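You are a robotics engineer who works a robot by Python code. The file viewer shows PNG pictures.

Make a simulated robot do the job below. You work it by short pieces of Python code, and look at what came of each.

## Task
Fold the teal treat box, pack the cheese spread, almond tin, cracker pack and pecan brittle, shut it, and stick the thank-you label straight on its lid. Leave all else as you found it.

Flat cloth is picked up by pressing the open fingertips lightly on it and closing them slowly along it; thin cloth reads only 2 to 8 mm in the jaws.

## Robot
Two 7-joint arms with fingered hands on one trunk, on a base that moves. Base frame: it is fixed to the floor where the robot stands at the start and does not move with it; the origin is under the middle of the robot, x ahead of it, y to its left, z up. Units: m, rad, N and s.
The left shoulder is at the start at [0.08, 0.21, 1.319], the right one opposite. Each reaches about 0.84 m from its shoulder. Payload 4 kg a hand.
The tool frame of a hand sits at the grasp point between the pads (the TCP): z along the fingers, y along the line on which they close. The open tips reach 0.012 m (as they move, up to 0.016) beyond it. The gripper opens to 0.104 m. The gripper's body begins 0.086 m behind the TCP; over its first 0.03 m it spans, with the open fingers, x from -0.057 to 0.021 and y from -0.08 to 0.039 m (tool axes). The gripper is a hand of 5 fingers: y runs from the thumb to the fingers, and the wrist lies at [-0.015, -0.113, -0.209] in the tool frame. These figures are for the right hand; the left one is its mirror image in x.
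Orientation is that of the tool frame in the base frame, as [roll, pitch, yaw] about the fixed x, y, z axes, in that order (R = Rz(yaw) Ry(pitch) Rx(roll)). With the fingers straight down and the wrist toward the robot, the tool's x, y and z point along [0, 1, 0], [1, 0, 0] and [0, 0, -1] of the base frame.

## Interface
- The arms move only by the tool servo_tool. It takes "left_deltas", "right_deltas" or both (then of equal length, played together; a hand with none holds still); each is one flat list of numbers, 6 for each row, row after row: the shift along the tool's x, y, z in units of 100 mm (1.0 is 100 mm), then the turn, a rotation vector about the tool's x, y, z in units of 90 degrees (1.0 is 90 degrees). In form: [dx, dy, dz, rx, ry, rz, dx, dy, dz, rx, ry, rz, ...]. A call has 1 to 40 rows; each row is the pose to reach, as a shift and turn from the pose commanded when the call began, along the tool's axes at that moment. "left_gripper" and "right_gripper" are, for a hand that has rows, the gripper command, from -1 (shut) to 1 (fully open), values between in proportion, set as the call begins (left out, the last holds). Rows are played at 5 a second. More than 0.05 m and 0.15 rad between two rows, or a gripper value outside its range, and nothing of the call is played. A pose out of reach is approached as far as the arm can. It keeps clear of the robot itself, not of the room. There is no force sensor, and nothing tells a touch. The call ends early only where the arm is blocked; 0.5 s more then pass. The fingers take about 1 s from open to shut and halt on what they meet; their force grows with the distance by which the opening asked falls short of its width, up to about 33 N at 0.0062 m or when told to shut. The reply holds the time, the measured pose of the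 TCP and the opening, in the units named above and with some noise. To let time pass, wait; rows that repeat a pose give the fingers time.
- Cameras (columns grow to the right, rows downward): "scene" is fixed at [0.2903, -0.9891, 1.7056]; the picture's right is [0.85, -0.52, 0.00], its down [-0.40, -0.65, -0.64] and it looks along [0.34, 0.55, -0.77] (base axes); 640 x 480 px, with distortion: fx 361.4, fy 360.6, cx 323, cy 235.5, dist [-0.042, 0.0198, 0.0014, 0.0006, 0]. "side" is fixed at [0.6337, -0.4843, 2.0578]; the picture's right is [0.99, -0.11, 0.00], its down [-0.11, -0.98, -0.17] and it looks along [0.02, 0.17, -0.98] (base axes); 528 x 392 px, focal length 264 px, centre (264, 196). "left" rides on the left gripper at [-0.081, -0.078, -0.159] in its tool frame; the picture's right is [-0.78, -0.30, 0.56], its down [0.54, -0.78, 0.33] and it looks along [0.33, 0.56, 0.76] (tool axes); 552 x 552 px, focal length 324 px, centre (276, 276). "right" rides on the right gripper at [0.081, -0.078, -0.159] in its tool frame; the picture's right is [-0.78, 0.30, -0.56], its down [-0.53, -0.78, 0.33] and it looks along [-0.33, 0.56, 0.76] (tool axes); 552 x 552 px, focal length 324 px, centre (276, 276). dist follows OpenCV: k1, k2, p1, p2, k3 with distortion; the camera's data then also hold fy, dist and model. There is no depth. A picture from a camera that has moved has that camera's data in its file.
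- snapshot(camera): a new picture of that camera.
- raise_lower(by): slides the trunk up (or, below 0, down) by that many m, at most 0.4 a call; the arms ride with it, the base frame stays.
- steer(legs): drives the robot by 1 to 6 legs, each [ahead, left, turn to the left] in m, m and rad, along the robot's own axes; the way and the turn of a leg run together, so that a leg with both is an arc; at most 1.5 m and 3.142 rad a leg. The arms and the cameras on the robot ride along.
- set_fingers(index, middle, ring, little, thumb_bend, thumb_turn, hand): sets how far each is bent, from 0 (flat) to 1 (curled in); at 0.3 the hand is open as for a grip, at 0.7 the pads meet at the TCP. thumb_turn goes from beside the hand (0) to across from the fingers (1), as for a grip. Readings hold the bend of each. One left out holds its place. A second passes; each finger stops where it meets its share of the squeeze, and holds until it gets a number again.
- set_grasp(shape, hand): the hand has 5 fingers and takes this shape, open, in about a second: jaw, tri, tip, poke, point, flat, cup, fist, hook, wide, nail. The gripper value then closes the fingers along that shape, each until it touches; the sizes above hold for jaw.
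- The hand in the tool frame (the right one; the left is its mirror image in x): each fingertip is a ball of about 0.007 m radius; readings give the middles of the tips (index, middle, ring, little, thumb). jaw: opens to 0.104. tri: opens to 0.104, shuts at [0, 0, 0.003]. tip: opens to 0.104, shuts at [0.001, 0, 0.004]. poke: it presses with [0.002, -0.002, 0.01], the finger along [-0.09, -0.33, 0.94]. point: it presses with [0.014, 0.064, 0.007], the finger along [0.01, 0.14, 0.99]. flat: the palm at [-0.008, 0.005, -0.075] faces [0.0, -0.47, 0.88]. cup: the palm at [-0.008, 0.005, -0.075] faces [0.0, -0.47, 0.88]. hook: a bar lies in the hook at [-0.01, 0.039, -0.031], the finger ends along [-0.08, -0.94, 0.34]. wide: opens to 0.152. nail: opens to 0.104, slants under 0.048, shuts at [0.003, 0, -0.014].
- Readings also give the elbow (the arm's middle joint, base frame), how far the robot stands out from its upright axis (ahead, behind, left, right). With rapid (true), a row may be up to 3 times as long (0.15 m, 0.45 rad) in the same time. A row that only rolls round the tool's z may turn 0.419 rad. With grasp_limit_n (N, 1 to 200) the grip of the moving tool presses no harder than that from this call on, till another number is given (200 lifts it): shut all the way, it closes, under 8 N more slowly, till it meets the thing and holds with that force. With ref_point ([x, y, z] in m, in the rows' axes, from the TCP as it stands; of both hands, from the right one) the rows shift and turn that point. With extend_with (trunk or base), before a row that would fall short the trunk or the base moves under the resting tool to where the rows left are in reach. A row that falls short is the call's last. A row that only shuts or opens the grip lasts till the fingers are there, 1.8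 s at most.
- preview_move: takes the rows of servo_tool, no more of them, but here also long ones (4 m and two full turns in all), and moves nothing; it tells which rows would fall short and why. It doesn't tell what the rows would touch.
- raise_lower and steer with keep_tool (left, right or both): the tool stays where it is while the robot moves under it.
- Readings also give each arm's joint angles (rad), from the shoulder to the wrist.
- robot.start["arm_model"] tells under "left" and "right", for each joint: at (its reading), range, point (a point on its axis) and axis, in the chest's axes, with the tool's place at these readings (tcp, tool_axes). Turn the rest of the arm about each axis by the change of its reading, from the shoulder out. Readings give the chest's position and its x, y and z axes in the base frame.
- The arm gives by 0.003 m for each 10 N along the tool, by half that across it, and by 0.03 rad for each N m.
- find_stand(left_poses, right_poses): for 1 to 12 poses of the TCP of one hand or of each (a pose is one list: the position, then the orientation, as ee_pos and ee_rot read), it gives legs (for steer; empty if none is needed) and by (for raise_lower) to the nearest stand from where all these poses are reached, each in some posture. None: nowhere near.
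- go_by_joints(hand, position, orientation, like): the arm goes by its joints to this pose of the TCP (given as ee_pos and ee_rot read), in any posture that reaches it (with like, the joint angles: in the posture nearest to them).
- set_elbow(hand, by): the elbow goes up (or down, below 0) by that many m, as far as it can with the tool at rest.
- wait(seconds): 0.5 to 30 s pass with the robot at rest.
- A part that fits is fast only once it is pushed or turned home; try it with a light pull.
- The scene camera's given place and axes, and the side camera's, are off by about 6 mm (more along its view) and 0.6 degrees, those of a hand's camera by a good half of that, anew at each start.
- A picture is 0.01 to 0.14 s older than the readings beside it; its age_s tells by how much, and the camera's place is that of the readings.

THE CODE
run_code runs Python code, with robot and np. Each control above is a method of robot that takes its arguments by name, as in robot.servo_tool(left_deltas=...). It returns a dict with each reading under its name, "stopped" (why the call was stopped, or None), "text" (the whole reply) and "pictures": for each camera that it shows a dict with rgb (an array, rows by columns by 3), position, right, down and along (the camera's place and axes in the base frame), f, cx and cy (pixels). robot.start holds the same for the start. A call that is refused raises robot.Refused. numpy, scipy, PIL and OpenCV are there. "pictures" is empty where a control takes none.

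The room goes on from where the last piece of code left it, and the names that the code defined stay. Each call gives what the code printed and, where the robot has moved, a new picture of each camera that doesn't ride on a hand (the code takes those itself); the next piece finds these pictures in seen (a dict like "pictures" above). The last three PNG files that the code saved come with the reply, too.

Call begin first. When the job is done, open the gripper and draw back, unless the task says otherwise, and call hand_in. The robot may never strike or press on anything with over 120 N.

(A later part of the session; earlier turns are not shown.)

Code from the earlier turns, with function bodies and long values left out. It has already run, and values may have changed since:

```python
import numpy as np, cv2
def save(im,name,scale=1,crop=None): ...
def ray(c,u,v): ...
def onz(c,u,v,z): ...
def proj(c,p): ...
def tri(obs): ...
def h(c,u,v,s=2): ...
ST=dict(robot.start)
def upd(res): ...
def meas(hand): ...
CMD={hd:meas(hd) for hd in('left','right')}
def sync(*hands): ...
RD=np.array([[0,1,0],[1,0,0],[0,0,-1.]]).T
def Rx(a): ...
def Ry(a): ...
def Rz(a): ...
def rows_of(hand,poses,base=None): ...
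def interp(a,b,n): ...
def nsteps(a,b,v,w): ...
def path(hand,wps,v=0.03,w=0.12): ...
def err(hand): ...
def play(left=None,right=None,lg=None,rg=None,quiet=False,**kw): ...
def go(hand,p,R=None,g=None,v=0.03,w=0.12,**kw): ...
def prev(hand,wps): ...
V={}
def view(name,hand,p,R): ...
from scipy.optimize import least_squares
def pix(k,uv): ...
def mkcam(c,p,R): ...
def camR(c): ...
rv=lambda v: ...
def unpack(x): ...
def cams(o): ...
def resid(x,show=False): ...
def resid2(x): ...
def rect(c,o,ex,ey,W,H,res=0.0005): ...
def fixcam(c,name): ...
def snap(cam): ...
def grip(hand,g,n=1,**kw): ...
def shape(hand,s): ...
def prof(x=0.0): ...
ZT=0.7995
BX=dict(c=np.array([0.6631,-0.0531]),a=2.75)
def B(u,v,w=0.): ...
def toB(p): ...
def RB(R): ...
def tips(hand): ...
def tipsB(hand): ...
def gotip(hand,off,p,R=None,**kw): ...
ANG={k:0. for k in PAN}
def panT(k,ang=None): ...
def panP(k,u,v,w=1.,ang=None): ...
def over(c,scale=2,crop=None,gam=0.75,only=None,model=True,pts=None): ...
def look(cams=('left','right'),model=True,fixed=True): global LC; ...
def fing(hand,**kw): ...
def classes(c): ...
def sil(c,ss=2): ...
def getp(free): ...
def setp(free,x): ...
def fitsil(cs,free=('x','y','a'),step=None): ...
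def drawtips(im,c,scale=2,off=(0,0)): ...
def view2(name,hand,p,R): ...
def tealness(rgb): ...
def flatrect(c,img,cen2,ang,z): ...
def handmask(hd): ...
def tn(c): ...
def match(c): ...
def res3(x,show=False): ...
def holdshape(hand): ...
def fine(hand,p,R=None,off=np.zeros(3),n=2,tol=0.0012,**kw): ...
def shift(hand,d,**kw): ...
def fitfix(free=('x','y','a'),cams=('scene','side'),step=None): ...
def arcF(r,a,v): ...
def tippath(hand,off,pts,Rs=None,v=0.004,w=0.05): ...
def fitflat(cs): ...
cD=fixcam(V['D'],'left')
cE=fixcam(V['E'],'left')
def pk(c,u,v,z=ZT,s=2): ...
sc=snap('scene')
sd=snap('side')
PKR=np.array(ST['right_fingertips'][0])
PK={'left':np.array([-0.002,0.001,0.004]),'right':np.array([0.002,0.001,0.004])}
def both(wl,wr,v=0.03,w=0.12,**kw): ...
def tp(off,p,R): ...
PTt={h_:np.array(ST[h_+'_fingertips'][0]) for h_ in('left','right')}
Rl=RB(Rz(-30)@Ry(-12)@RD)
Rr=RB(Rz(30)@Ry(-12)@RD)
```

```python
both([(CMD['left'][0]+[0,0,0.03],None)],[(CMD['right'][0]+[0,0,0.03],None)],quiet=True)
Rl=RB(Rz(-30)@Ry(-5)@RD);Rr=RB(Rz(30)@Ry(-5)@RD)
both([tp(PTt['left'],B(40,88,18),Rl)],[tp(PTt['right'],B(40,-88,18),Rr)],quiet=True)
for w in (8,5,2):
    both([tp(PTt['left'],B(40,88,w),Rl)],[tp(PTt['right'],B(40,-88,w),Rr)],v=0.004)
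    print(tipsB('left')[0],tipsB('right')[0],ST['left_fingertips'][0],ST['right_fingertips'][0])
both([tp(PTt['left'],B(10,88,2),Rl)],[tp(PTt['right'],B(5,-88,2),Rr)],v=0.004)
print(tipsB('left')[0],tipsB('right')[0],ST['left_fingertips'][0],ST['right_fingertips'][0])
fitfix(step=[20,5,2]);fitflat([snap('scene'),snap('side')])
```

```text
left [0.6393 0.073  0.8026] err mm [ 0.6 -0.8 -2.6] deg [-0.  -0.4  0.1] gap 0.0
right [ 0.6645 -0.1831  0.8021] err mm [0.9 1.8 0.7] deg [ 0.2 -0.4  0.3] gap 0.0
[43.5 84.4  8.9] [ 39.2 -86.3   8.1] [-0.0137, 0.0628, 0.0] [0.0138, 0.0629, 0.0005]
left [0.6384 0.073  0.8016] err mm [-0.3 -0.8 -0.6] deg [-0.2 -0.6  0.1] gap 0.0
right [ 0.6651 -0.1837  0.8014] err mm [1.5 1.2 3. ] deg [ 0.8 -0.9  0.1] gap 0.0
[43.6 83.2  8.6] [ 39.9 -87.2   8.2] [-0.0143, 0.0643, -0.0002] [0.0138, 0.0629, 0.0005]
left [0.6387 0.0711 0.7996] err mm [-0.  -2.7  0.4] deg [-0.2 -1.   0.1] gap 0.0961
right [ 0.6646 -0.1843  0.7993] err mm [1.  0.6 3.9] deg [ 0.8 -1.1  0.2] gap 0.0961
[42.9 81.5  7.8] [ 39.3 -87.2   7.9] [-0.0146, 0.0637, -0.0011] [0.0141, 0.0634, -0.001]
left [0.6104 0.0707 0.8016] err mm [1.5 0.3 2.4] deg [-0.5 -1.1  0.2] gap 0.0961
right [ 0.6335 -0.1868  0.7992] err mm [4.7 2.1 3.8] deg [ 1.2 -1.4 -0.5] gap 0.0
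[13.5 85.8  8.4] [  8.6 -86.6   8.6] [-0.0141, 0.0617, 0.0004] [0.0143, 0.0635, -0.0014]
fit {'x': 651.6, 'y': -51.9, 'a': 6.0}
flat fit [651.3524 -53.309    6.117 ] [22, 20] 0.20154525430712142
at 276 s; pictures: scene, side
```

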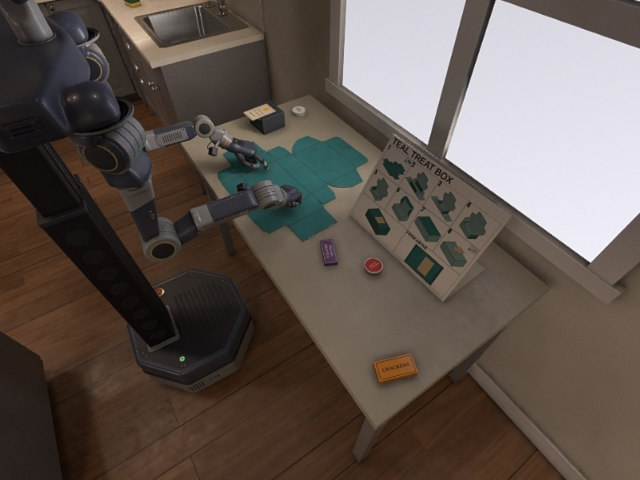

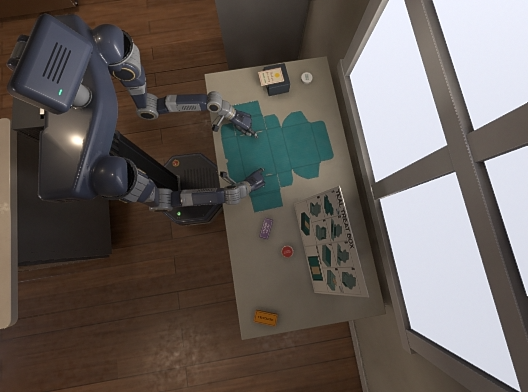

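```python
both([(CMD['left'][0]+[0,0,0.04],None)],[(CMD['right'][0]+[0,0,0.04],None)],quiet=True)
PTt={h_:np.array(ST[h_+'_fingertips'][0]) for h_ in('left','right')};print(PTt)
Rl=RB(Rz(-10)@Ry(8)@RD);Rr=RB(Rz(10)@Ry(8)@RD)
both([tp(PTt['left'],B(86,218,45),Rl),tp(PTt['left'],B(86,218,16),Rl)],[tp(PTt['right'],B(86,-218,45),Rr),tp(PTt['right'],B(86,-218,16),Rr)])
both([tp(PTt['left'],B(86,218,5),Rl)],[tp(PTt['right'],B(86,-218,5),Rr)],v=0.004)
print(tipsB('left')[0],tipsB('right')[0])
BX['c']=BX['c']+[-0.04,0];BX['a']=4.5
both([tp(PTt['left'],B(79,218,5),Rl)],[tp(PTt['right'],B(79,-218,5),Rr)],v=0.006)
print(tipsB('left')[0],tipsB('right')[0])
fitfix(step=[20,5,2]);fitflat([snap('scene'),snap('side')])
```

```text
{'left': array([-0.0137,  0.0619, -0.0005]), 'right': array([0.0135, 0.0608, 0.0004])}
left [0.6532 0.1935 0.8239] err mm [-0.1  3.1  0.3] deg [-0.2  0.  -0. ] gap 0.0
right [ 0.7088 -0.2926  0.8205] err mm [ 2.7 -2.  -3.9] deg [ 0.1 -0.2  0.1] gap 0.0962
left [0.6545 0.1912 0.8151] err mm [1.2 0.8 2.5] deg [-0.2 -0.8  0.1] gap 0.0963
right [ 0.71   -0.2908  0.8129] err mm [ 3.9 -0.2 -0.5] deg [ 0.3 -0.7  0.1] gap 0.0962
[ 88.1 218.4   8. ] [  90.9 -217.9    5.2]
left [0.6173 0.1871 0.8146] err mm [ 4.6 -0.9  2. ] deg [-0.1 -1.1  0.1] gap 0.0
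right [ 0.6543 -0.2944  0.8136] err mm [ 1.1 -0.3  0.2] deg [ 0.3 -0.6  0.1] gap 0.0
[ 83.7 216.2   7. ] [  82.5 -218.2    5.4]
fit {'x': 617.0, 'y': -52.5, 'a': 4.4}
flat fit [616.6593 -53.6371   4.543 ] [21, 22] 0.2096020877033774
at 282 s; pictures: scene, side
```

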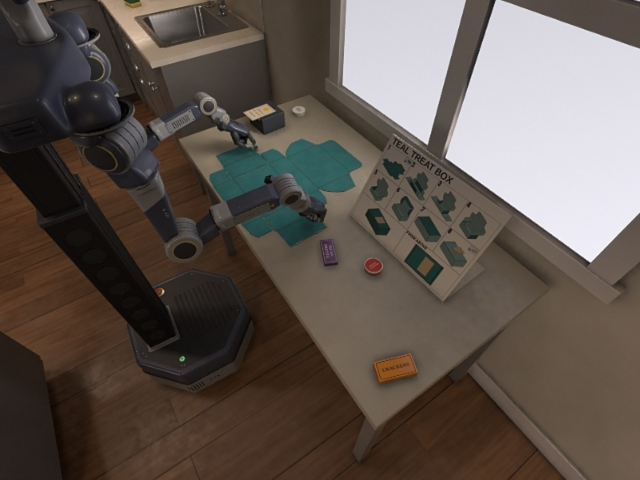

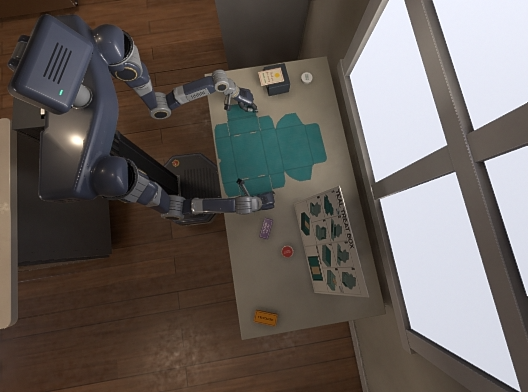

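```python
BX['c']=np.array([0.560,-0.055]);BX['a']=3.0
both([tp(PTt['left'],B(74,218,5),Rl)],[tp(PTt['right'],B(74,-218,5),Rr)],v=0.006)
both([(CMD['left'][0]+[0.008,0,0.005],None),(CMD['left'][0]+[0.008,0,0.07],None)],[(CMD['right'][0]+[0.008,0,0.005],None),(CMD['right'][0]+[0.008,0,0.07],None)],quiet=True)
fitfix(step=[5,5,2]);fitflat([snap('scene'),snap('side')])
look(cams=());print(ST['left_joint angles'],ST['right_joint angles'],ST['left_elbow'],ST['right_elbow'])
```

```text
left [0.5651 0.185  0.812 ] err mm [ 2.9  0.6 -0.6] deg [-0.3 -1.2  0. ] gap 0.0
right [ 0.5926 -0.2979  0.8135] err mm [1.3 0.6 0.1] deg [ 0.3 -0.6 -0. ] gap 0.0
fit {'x': 558.7, 'y': -53.5, 'a': 2.9}
flat fit [559.1849 -55.1616   3.0278] [20, 21] 0.2783853034628005
[0.168, 0.002, 0.0, 1.965, 0.117, -1.47, -0.22] [0.709, 0.164, -0.482, 1.824, 0.312, -1.51, -0.442] [0.2172, 0.161, 0.9688] [0.2553, -0.2865, 0.9718]
at 287 s; pictures: scene, side, s.png
```

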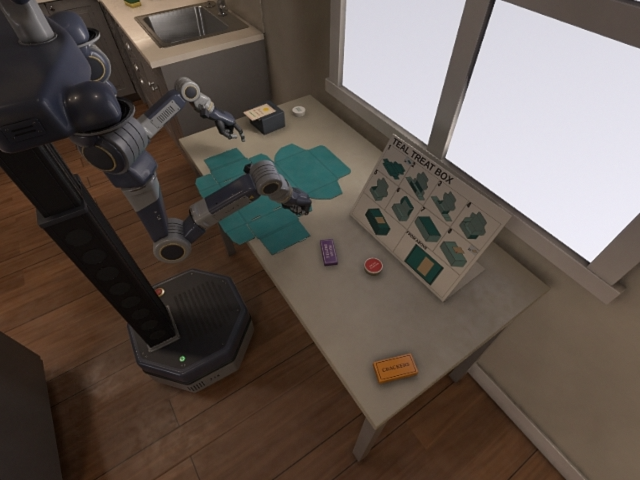

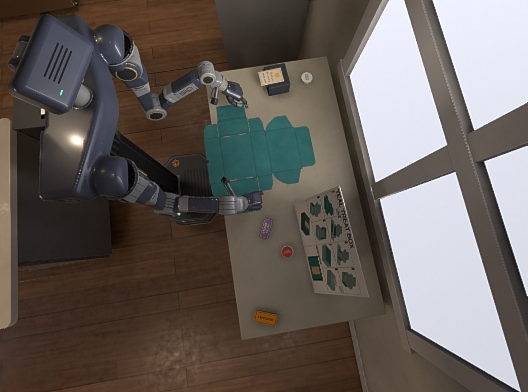

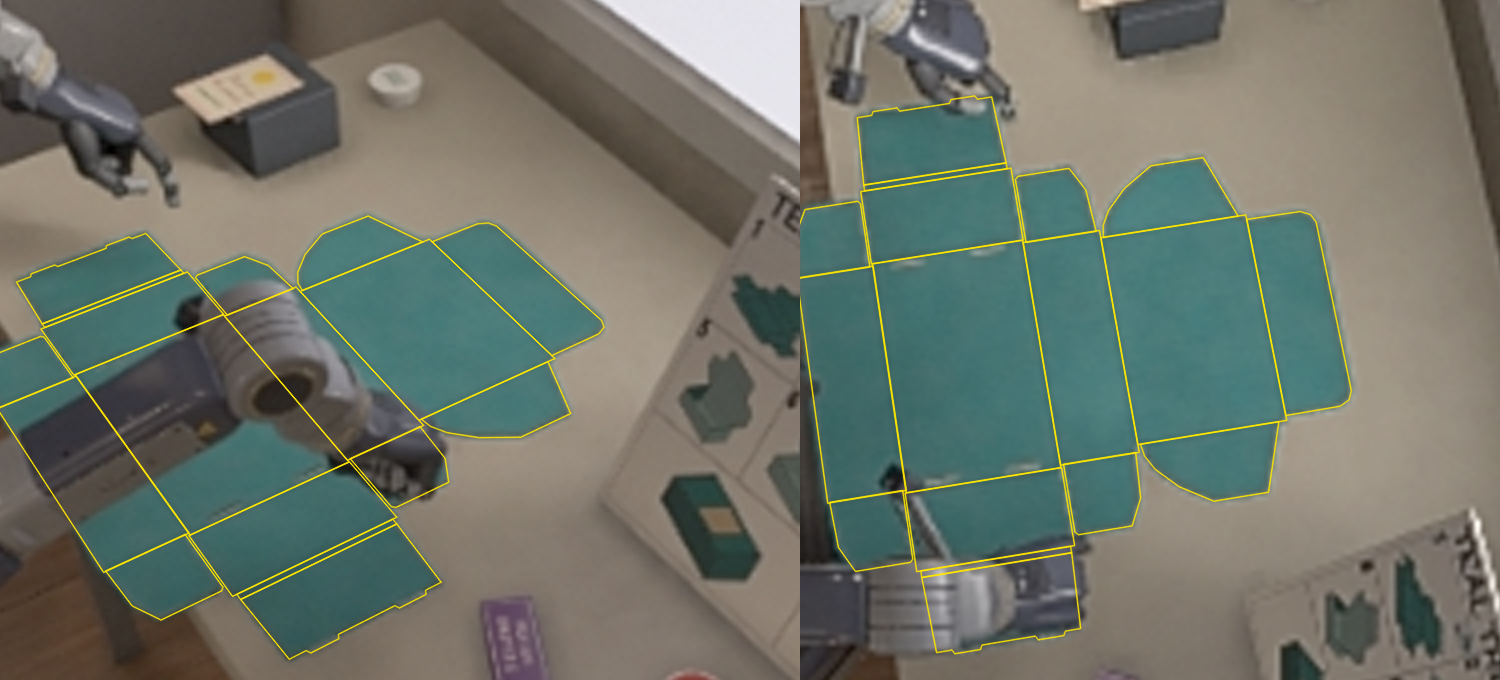

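```python
def base_move(ahead=0,left=0,turn=0,by=0):
    old=dict(CMD)
    if ahead or left or turn:
        r_=upd(robot.steer(legs=[[ahead,left,turn]],keep_tool='both'))
        if r_['stopped']: print(r_['stopped'])
    if by:
        r_=upd(robot.raise_lower(by=by,keep_tool='both'))
        if r_['stopped']: print(r_['stopped'])
    sync();print('base',ST['robot x, y, heading'],ST['chest position'])
base_move(-0.10)
shape('right','nail');grip('right',-0.15,6);TH=np.array(ST['right_fingertips'][4]);print(ST['right_fingertips'])
Rl=RB(Rz(-80)@Ry(5)@RD);Rr=RB(Ry(-25)@RD)
both([tp(PTt['left'],B(30,60,60),Rl),tp(PTt['left'],B(30,60,18),Rl)],[tp(TH,B(-185,-45,70),Rr),tp(TH,B(-178,-45,-12),Rr)])
gotip('left',PTt['left'],B(30,60,5.5),v=0.004)
print(tipsB('left')[0],tipsB('right')[[0,4]])
gotip('right',TH,B(-141,-45,-11),v=0.01)
print(tipsB('right')[[0,4]])
def look(cams=('left','right'),model=True,fixed=True):
    global LC
    LC={}
    for k in cams: LC[k]=snap(k); save(over(LC[k],model=model),k[0]+'.png')
    if fixed:
        LC['scene']=snap('scene');LC['side']=snap('side')
        ims=[]
        for k,s,W in(('scene',4,200),('side',5,150)):
            q=proj(LC[k],B(40,0,60))[0];H=700//s;x0_=int(q[0]-W/2);y0_=max(0,int(q[1]-H/2))
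            ims.append(over(LC[k],s,(x0_,y0_,x0_+W,y0_+H),model=model))
        save(np.hstack(ims),'s.png')
look(cams=('right',))
```

```text
base [0.0579, -0.0501, -0.001] [0.0607, -0.049, 1.2696]
[[0.001, 0.0289, -0.0146], [-0.0083, -0.0041, -0.0473], [-0.0245, -0.0075, -0.0538], [-0.0377, -0.0084, -0.0614], [0.001, -0.0292, -0.0154]]
left [0.5863 0.0699 0.8228] err mm [0.9 0.4 0.4] deg [ 0.1 -0.2 -0.1] gap 0.0958
right [ 0.4155 -0.1078  0.7877] err mm [-1.3  1.   1.8] deg [-0.1 -0.1  0. ] gap 0.0435
left [0.5849 0.07   0.8126] err mm [-0.5  0.5  2.7] deg [-0.4 -0.3 -0.1] gap 0.0958
[29.2 60.1  8.6] [[-126.   -43.6   13.6]
 [-178.9  -43.6  -10.4]]
right [ 0.452  -0.1058  0.7883] err mm [-1.7  1.   1.4] deg [-0.1 -0.1 -0.1] gap 0.0435
[[ -89.7  -43.9   14.3]
 [-142.7  -43.9   -9.6]]
at 300 s; pictures: scene, side, r.png, s.png
```

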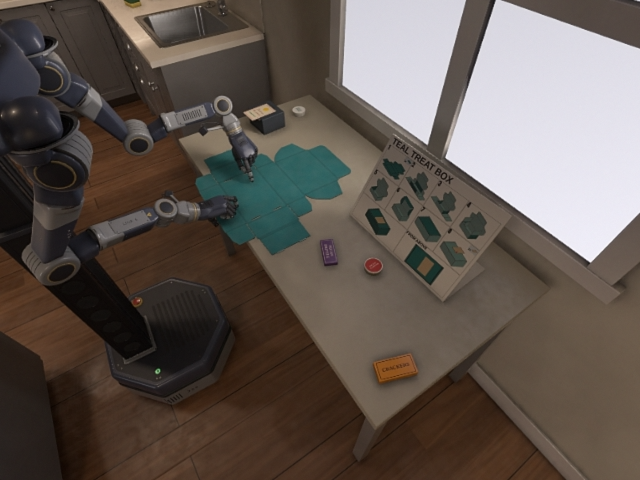

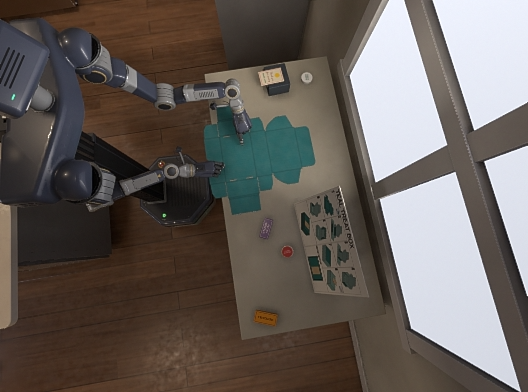

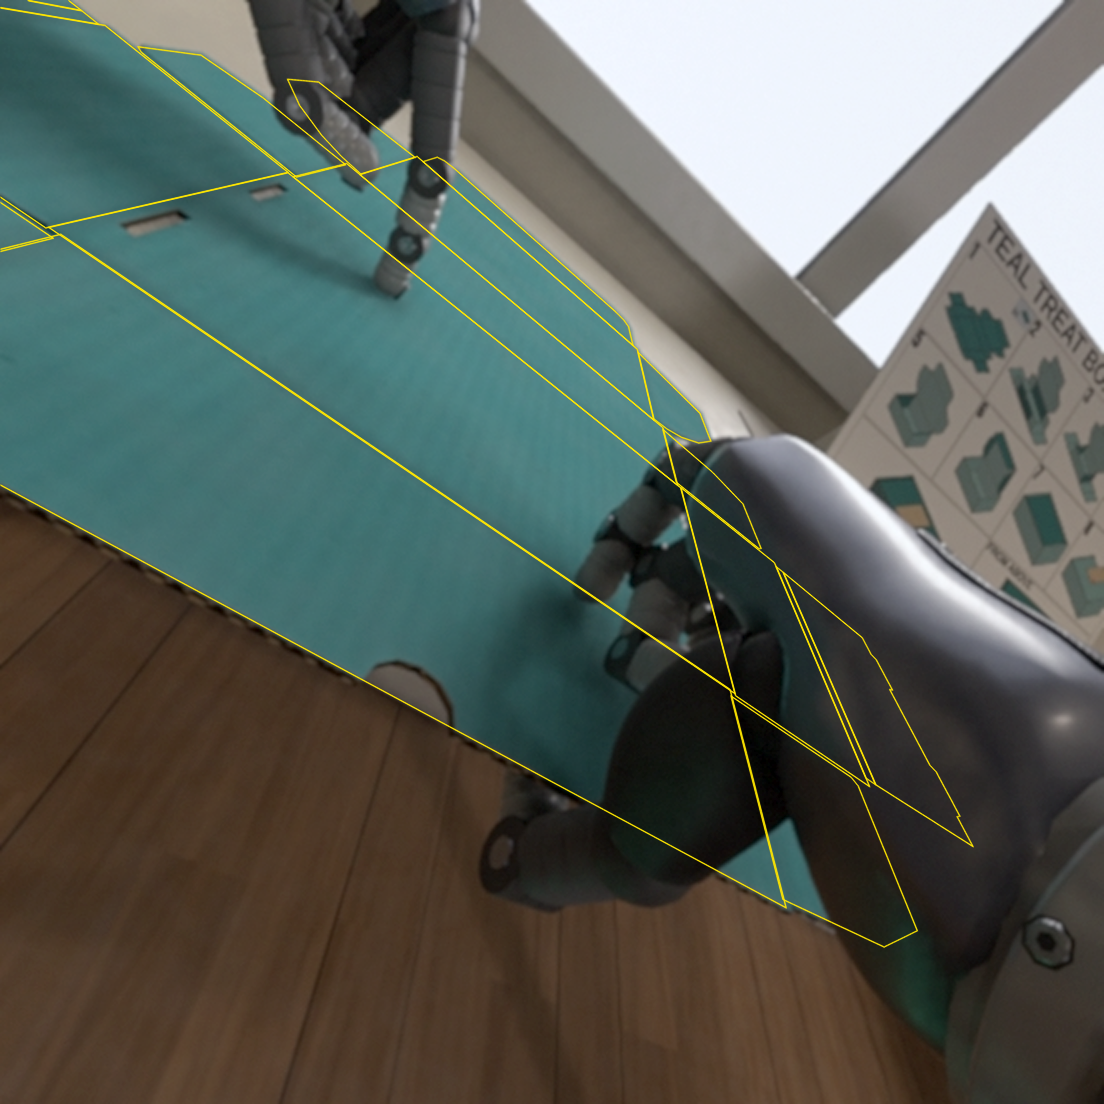

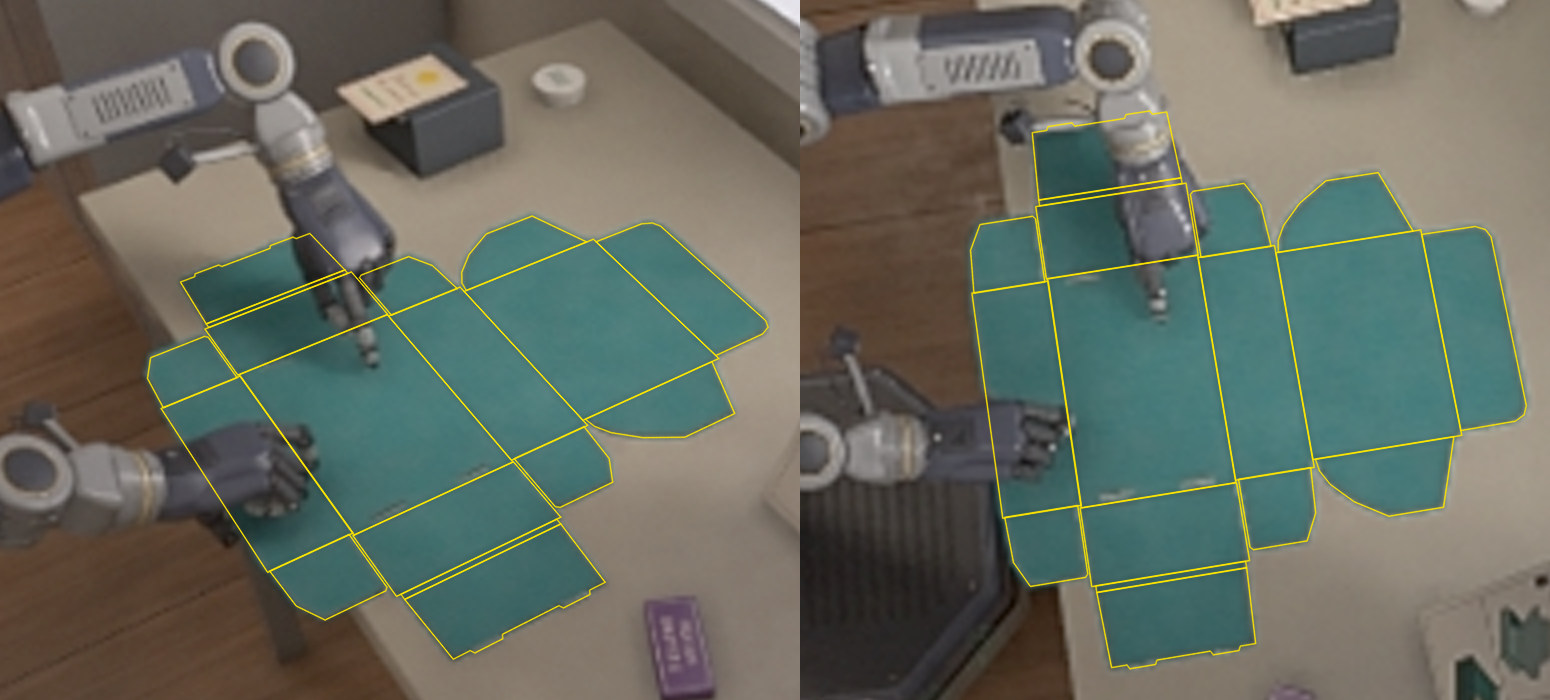

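```python
def onpan(k,u,v,w,**ang):
    a=dict(ANG);a.update(ang);return B(*panP(k,u,v,w,a))
angs=list(range(5,91,5))
play(right=tippath('right',TH,[onpan('F',-141,-45,-7.5,F=a) for a in angs],[RB(Ry(-25+a/90*20)@RD) for a in angs],v=0.007))
ANG['F']=90
look(cams=());save(over(snap('right')),'a.png')
fitfix(('x','y','a','F'))
gotip('right',TH,B(-150,-45,55),v=0.008)
upd(robot.wait(seconds=1));fitfix(('x','y','a','F'))
upd(robot.wait(seconds=5));fitfix(('x','y','a','F'))
save(over(snap('right')),'b.png')
```

```text
right [ 0.5056 -0.1023  0.854 ] err mm [-2.   1.7  1.3] deg [ 0.1 -0.6  0.1] gap 0.0444
fit {'x': 570.8, 'y': -56.2, 'a': 7.2, 'F': 69.9}
right [ 0.4573 -0.1169  0.842 ] err mm [-0.8  2.2  0.3] deg [ 0.1 -0.5 -0.2] gap 0.0443
fit {'x': 566.7, 'y': -56.2, 'a': 8.7, 'F': 35.5}
fit {'x': 566.8, 'y': -56.7, 'a': 8.7, 'F': 35.6}
at 313 s; pictures: scene, side, s.png, a.png, b.png
```

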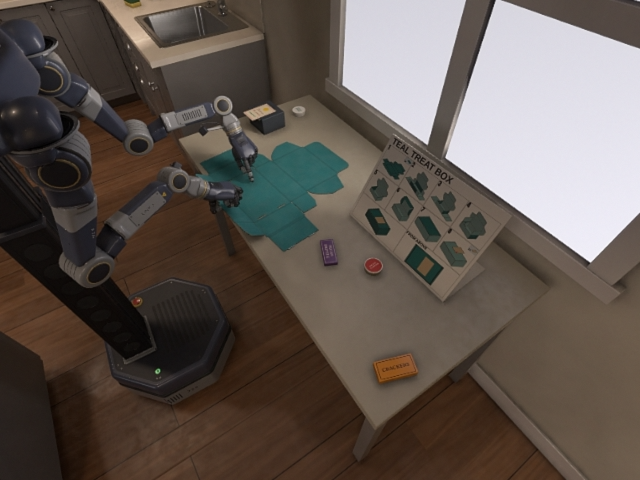

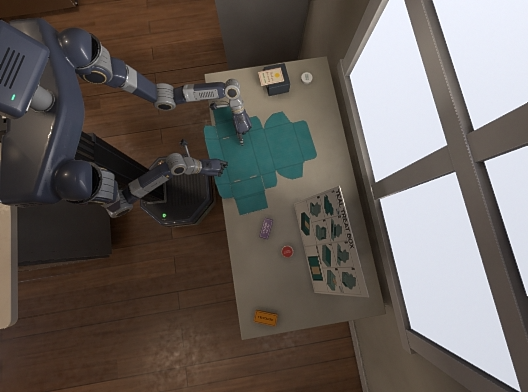

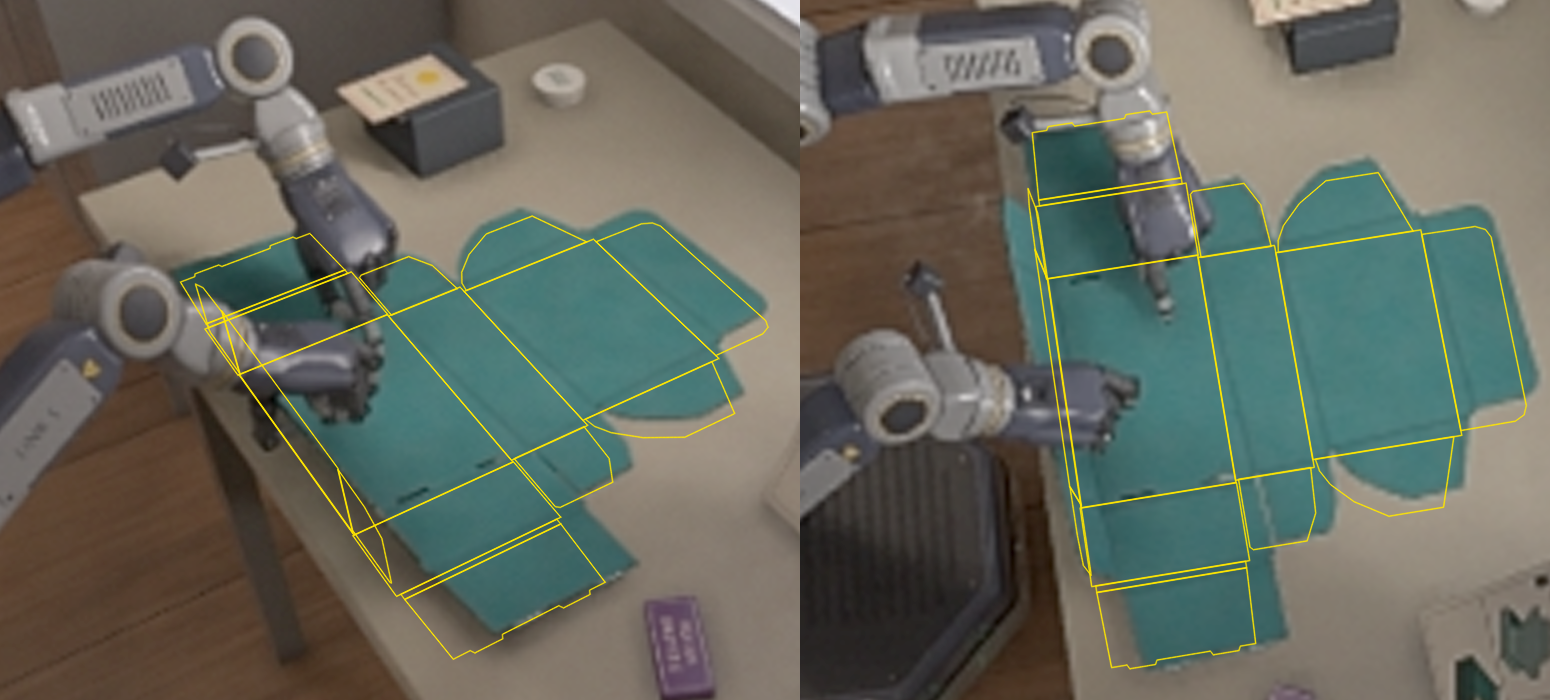

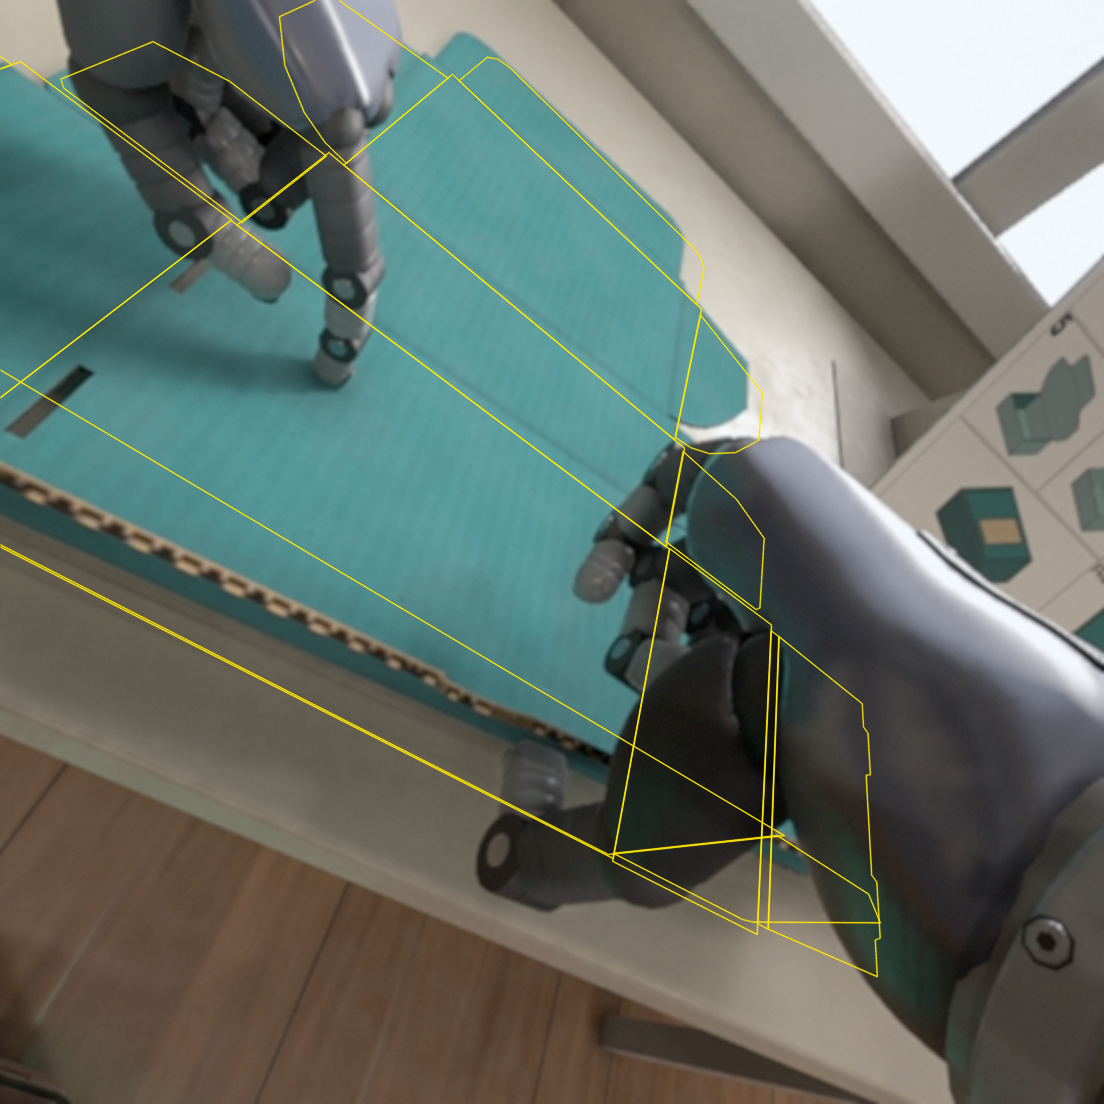

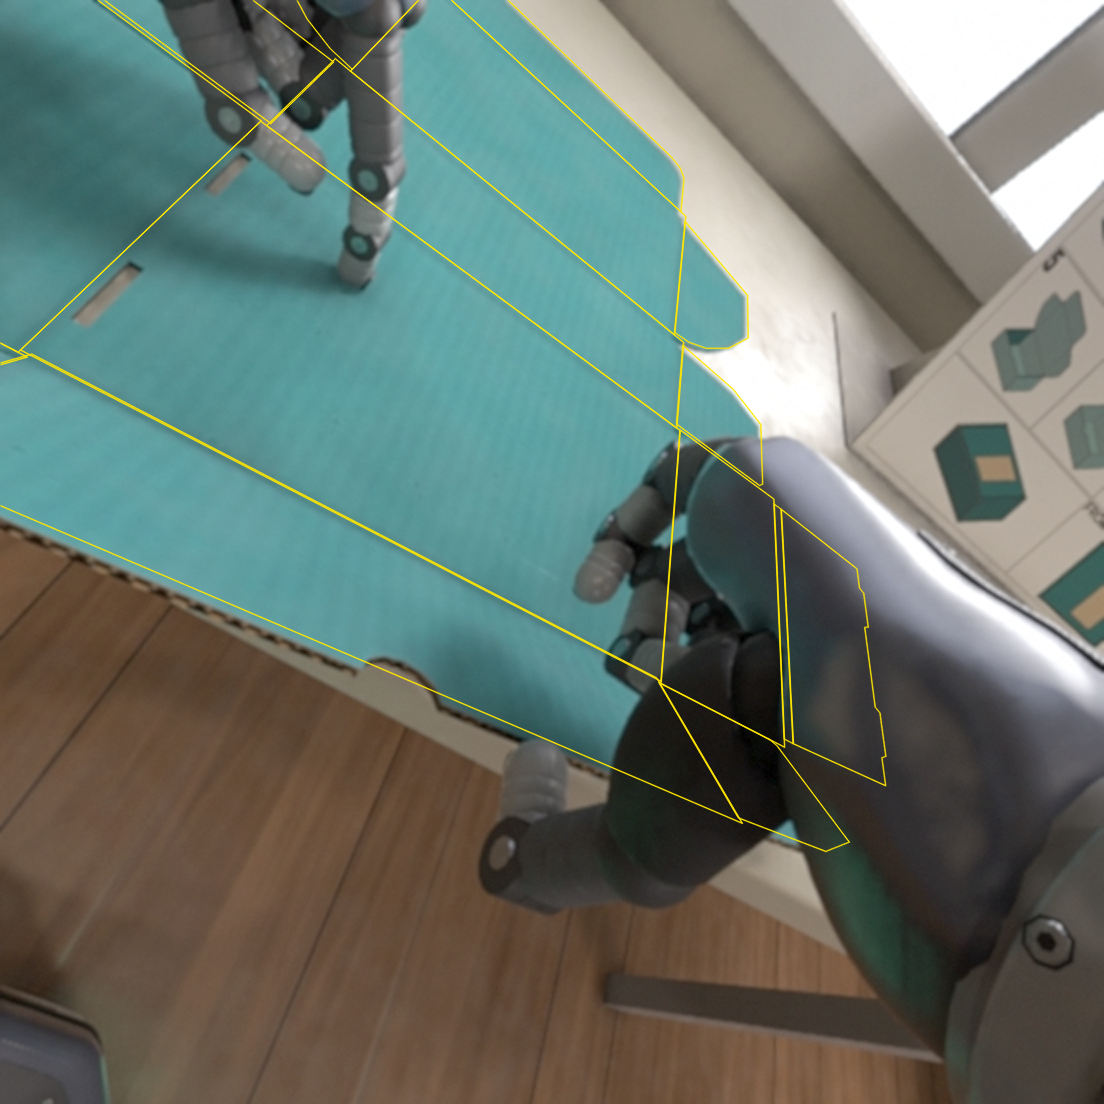

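```python
ANG['F']=33
shift('left',[0,0,25],quiet=True);fitfix(('x','y','a','F'));ANG['F']=33
Rl=RB(Rz(-88)@Ry(8)@RD)
gotip('left',PTt['left'],B(8,35,25),Rl,quiet=True);gotip('left',PTt['left'],B(8,35,2),v=0.004);print(tipsB('left')[0])
gotip('right',TH,B(-168,-45,40),RB(Ry(-22)@RD),quiet=True)
gotip('right',TH,onpan('F',-160,-45,-12,F=25),quiet=True,v=0.01)
gotip('right',TH,onpan('F',-141,-45,-9,F=28),quiet=True,v=0.01)
angs=list(range(35,126,5))
play(right=tippath('right',TH,[onpan('F',-141,-45,-7.5,F=a) for a in angs],[RB(Ry(-25+a/90*20)@RD) for a in angs],v=0.007))
ANG['F']=125;print(tipsB('left')[0],tipsB('right')[4])
look(cams=('left',))
```

```text
fit {'x': 567.4, 'y': -56.6, 'a': 8.7, 'F': 33.9}
left [0.5727 0.0437 0.8171] err mm [0.5 1.6 7.5] deg [-1.2 -0.4 -0.2] gap 0.0959
[ 8.4 34.8  9.9]
right [ 0.5563 -0.1023  0.8438] err mm [-1.   2.4  2. ] deg [ 0.2 -0.1  0.3] gap 0.0443
[11.4 32.7  9. ] [-46.9 -41.7  61. ]
at 324 s; pictures: scene, side, l.png, s.png
```

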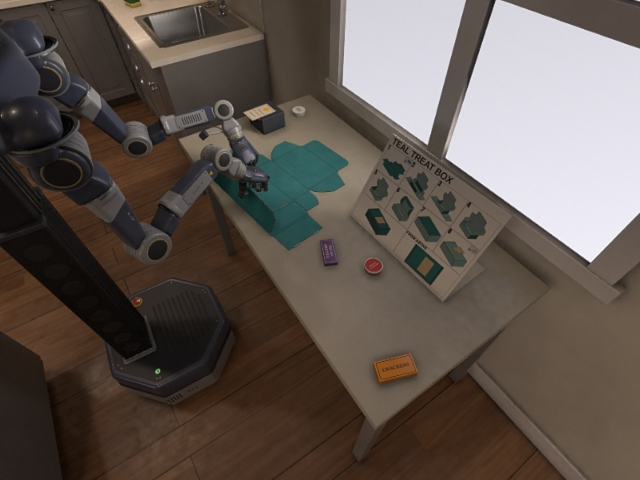

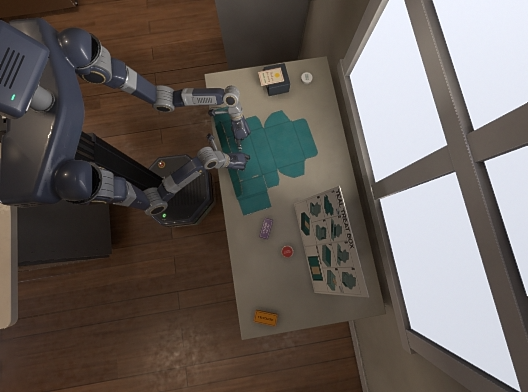

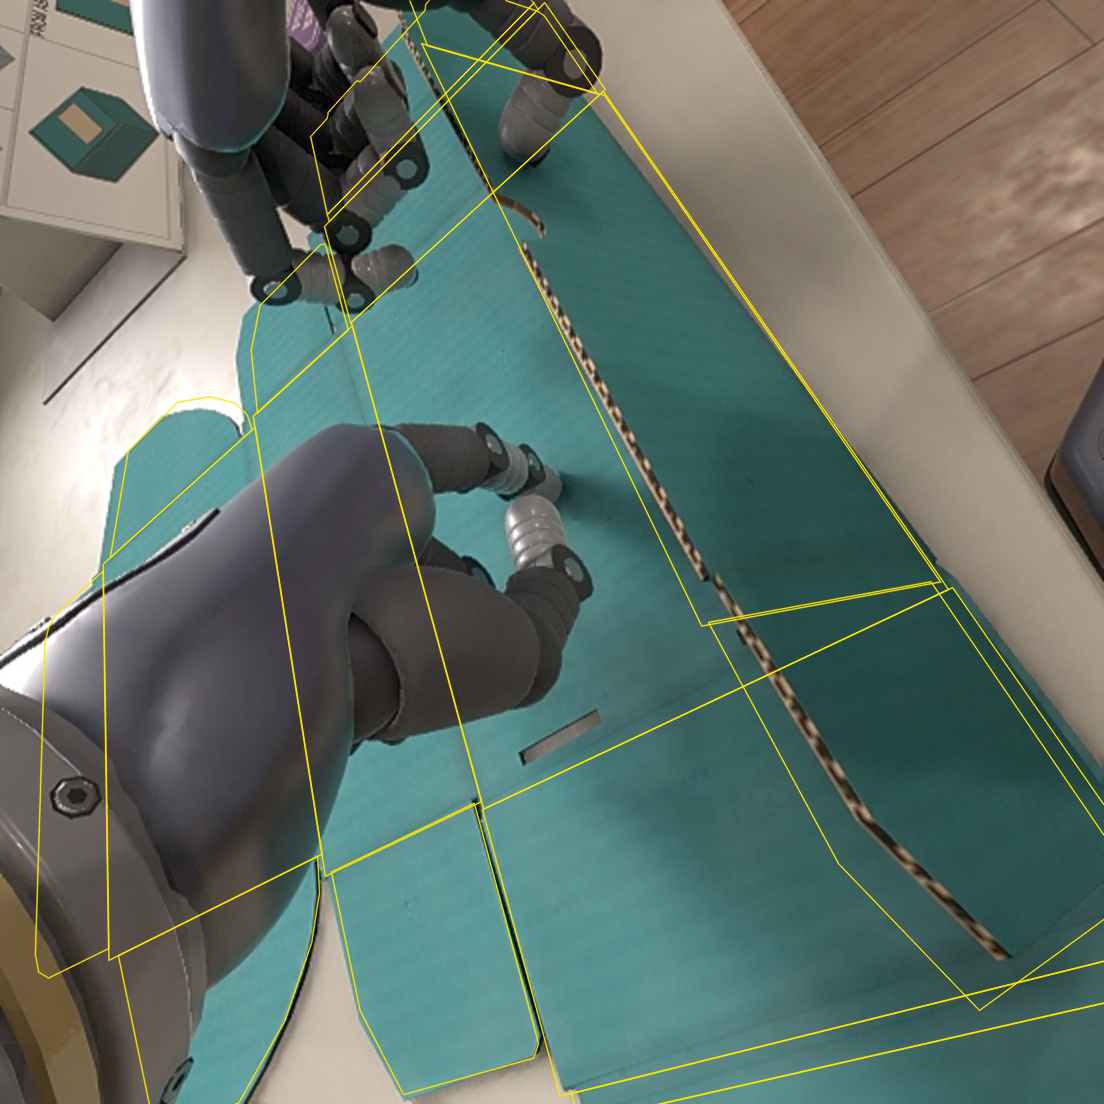

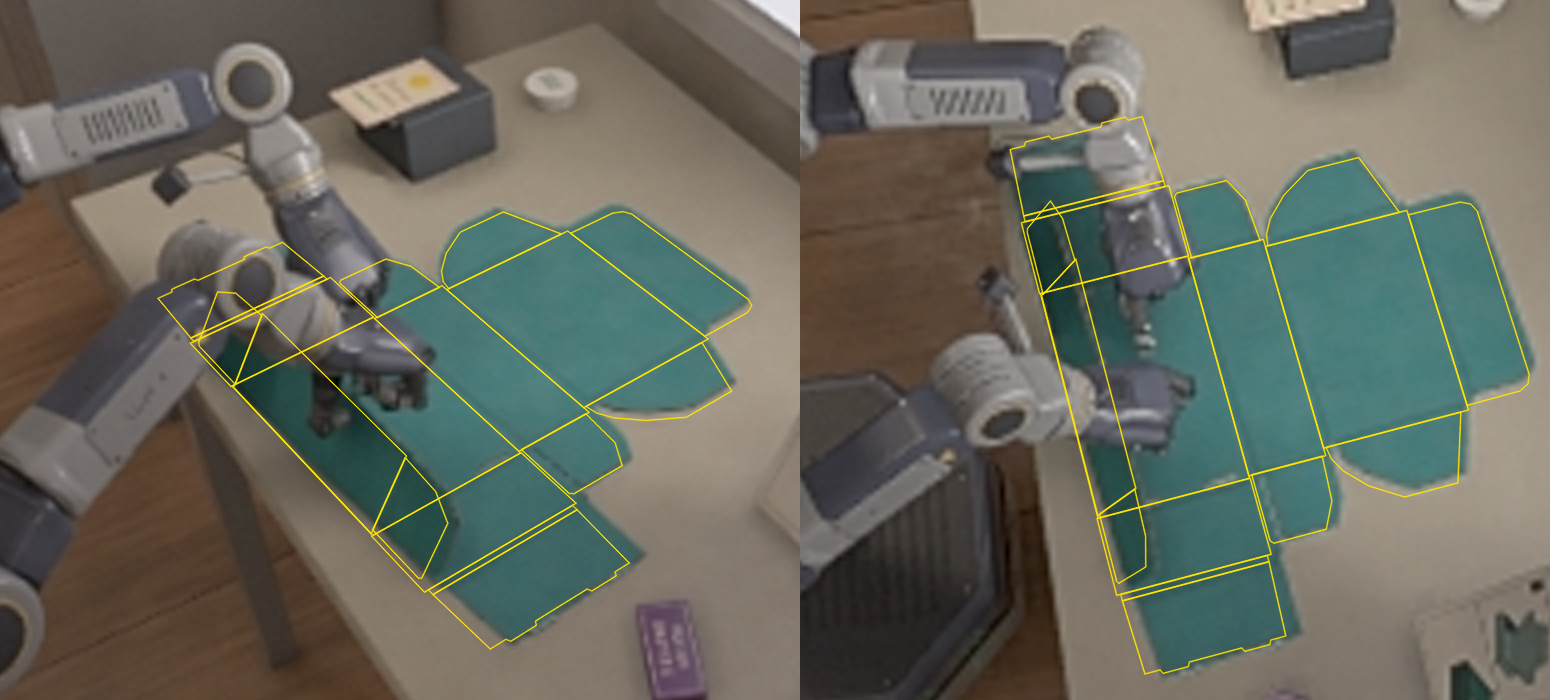

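```python
def fitpts(obs,free,s=2):
    def f(x):
        setp(free,x);return np.concatenate([proj(c,B(*panP(k,*q)))[0]-(np.array(uv)+.5)/s for c,k,q,uv in obs])
    so=least_squares(f,getp(free),loss='soft_l1');setp(free,so.x);print('pts',dict(zip(free,np.round(so.x,1).tolist())),np.round(so.fun,1))
angs=list(range(120,59,-10))
play(right=tippath('right',TH,[onpan('F',-141,-45,-7.5,F=a) for a in angs],v=0.01))
upd(robot.wait(seconds=2))
ANG['F']=90;fitfix(('x','y','a','F'))
look()
```

```text
right [ 0.4871 -0.1145  0.8356] err mm [-0.8  0.7 -0.1] deg [ 0.1 -0.1  0.2] gap 0.0443
fit {'x': 572.4, 'y': -59.1, 'a': 11.1, 'F': 69.2}
at 329 s; pictures: scene, side, l.png, r.png, s.png
```

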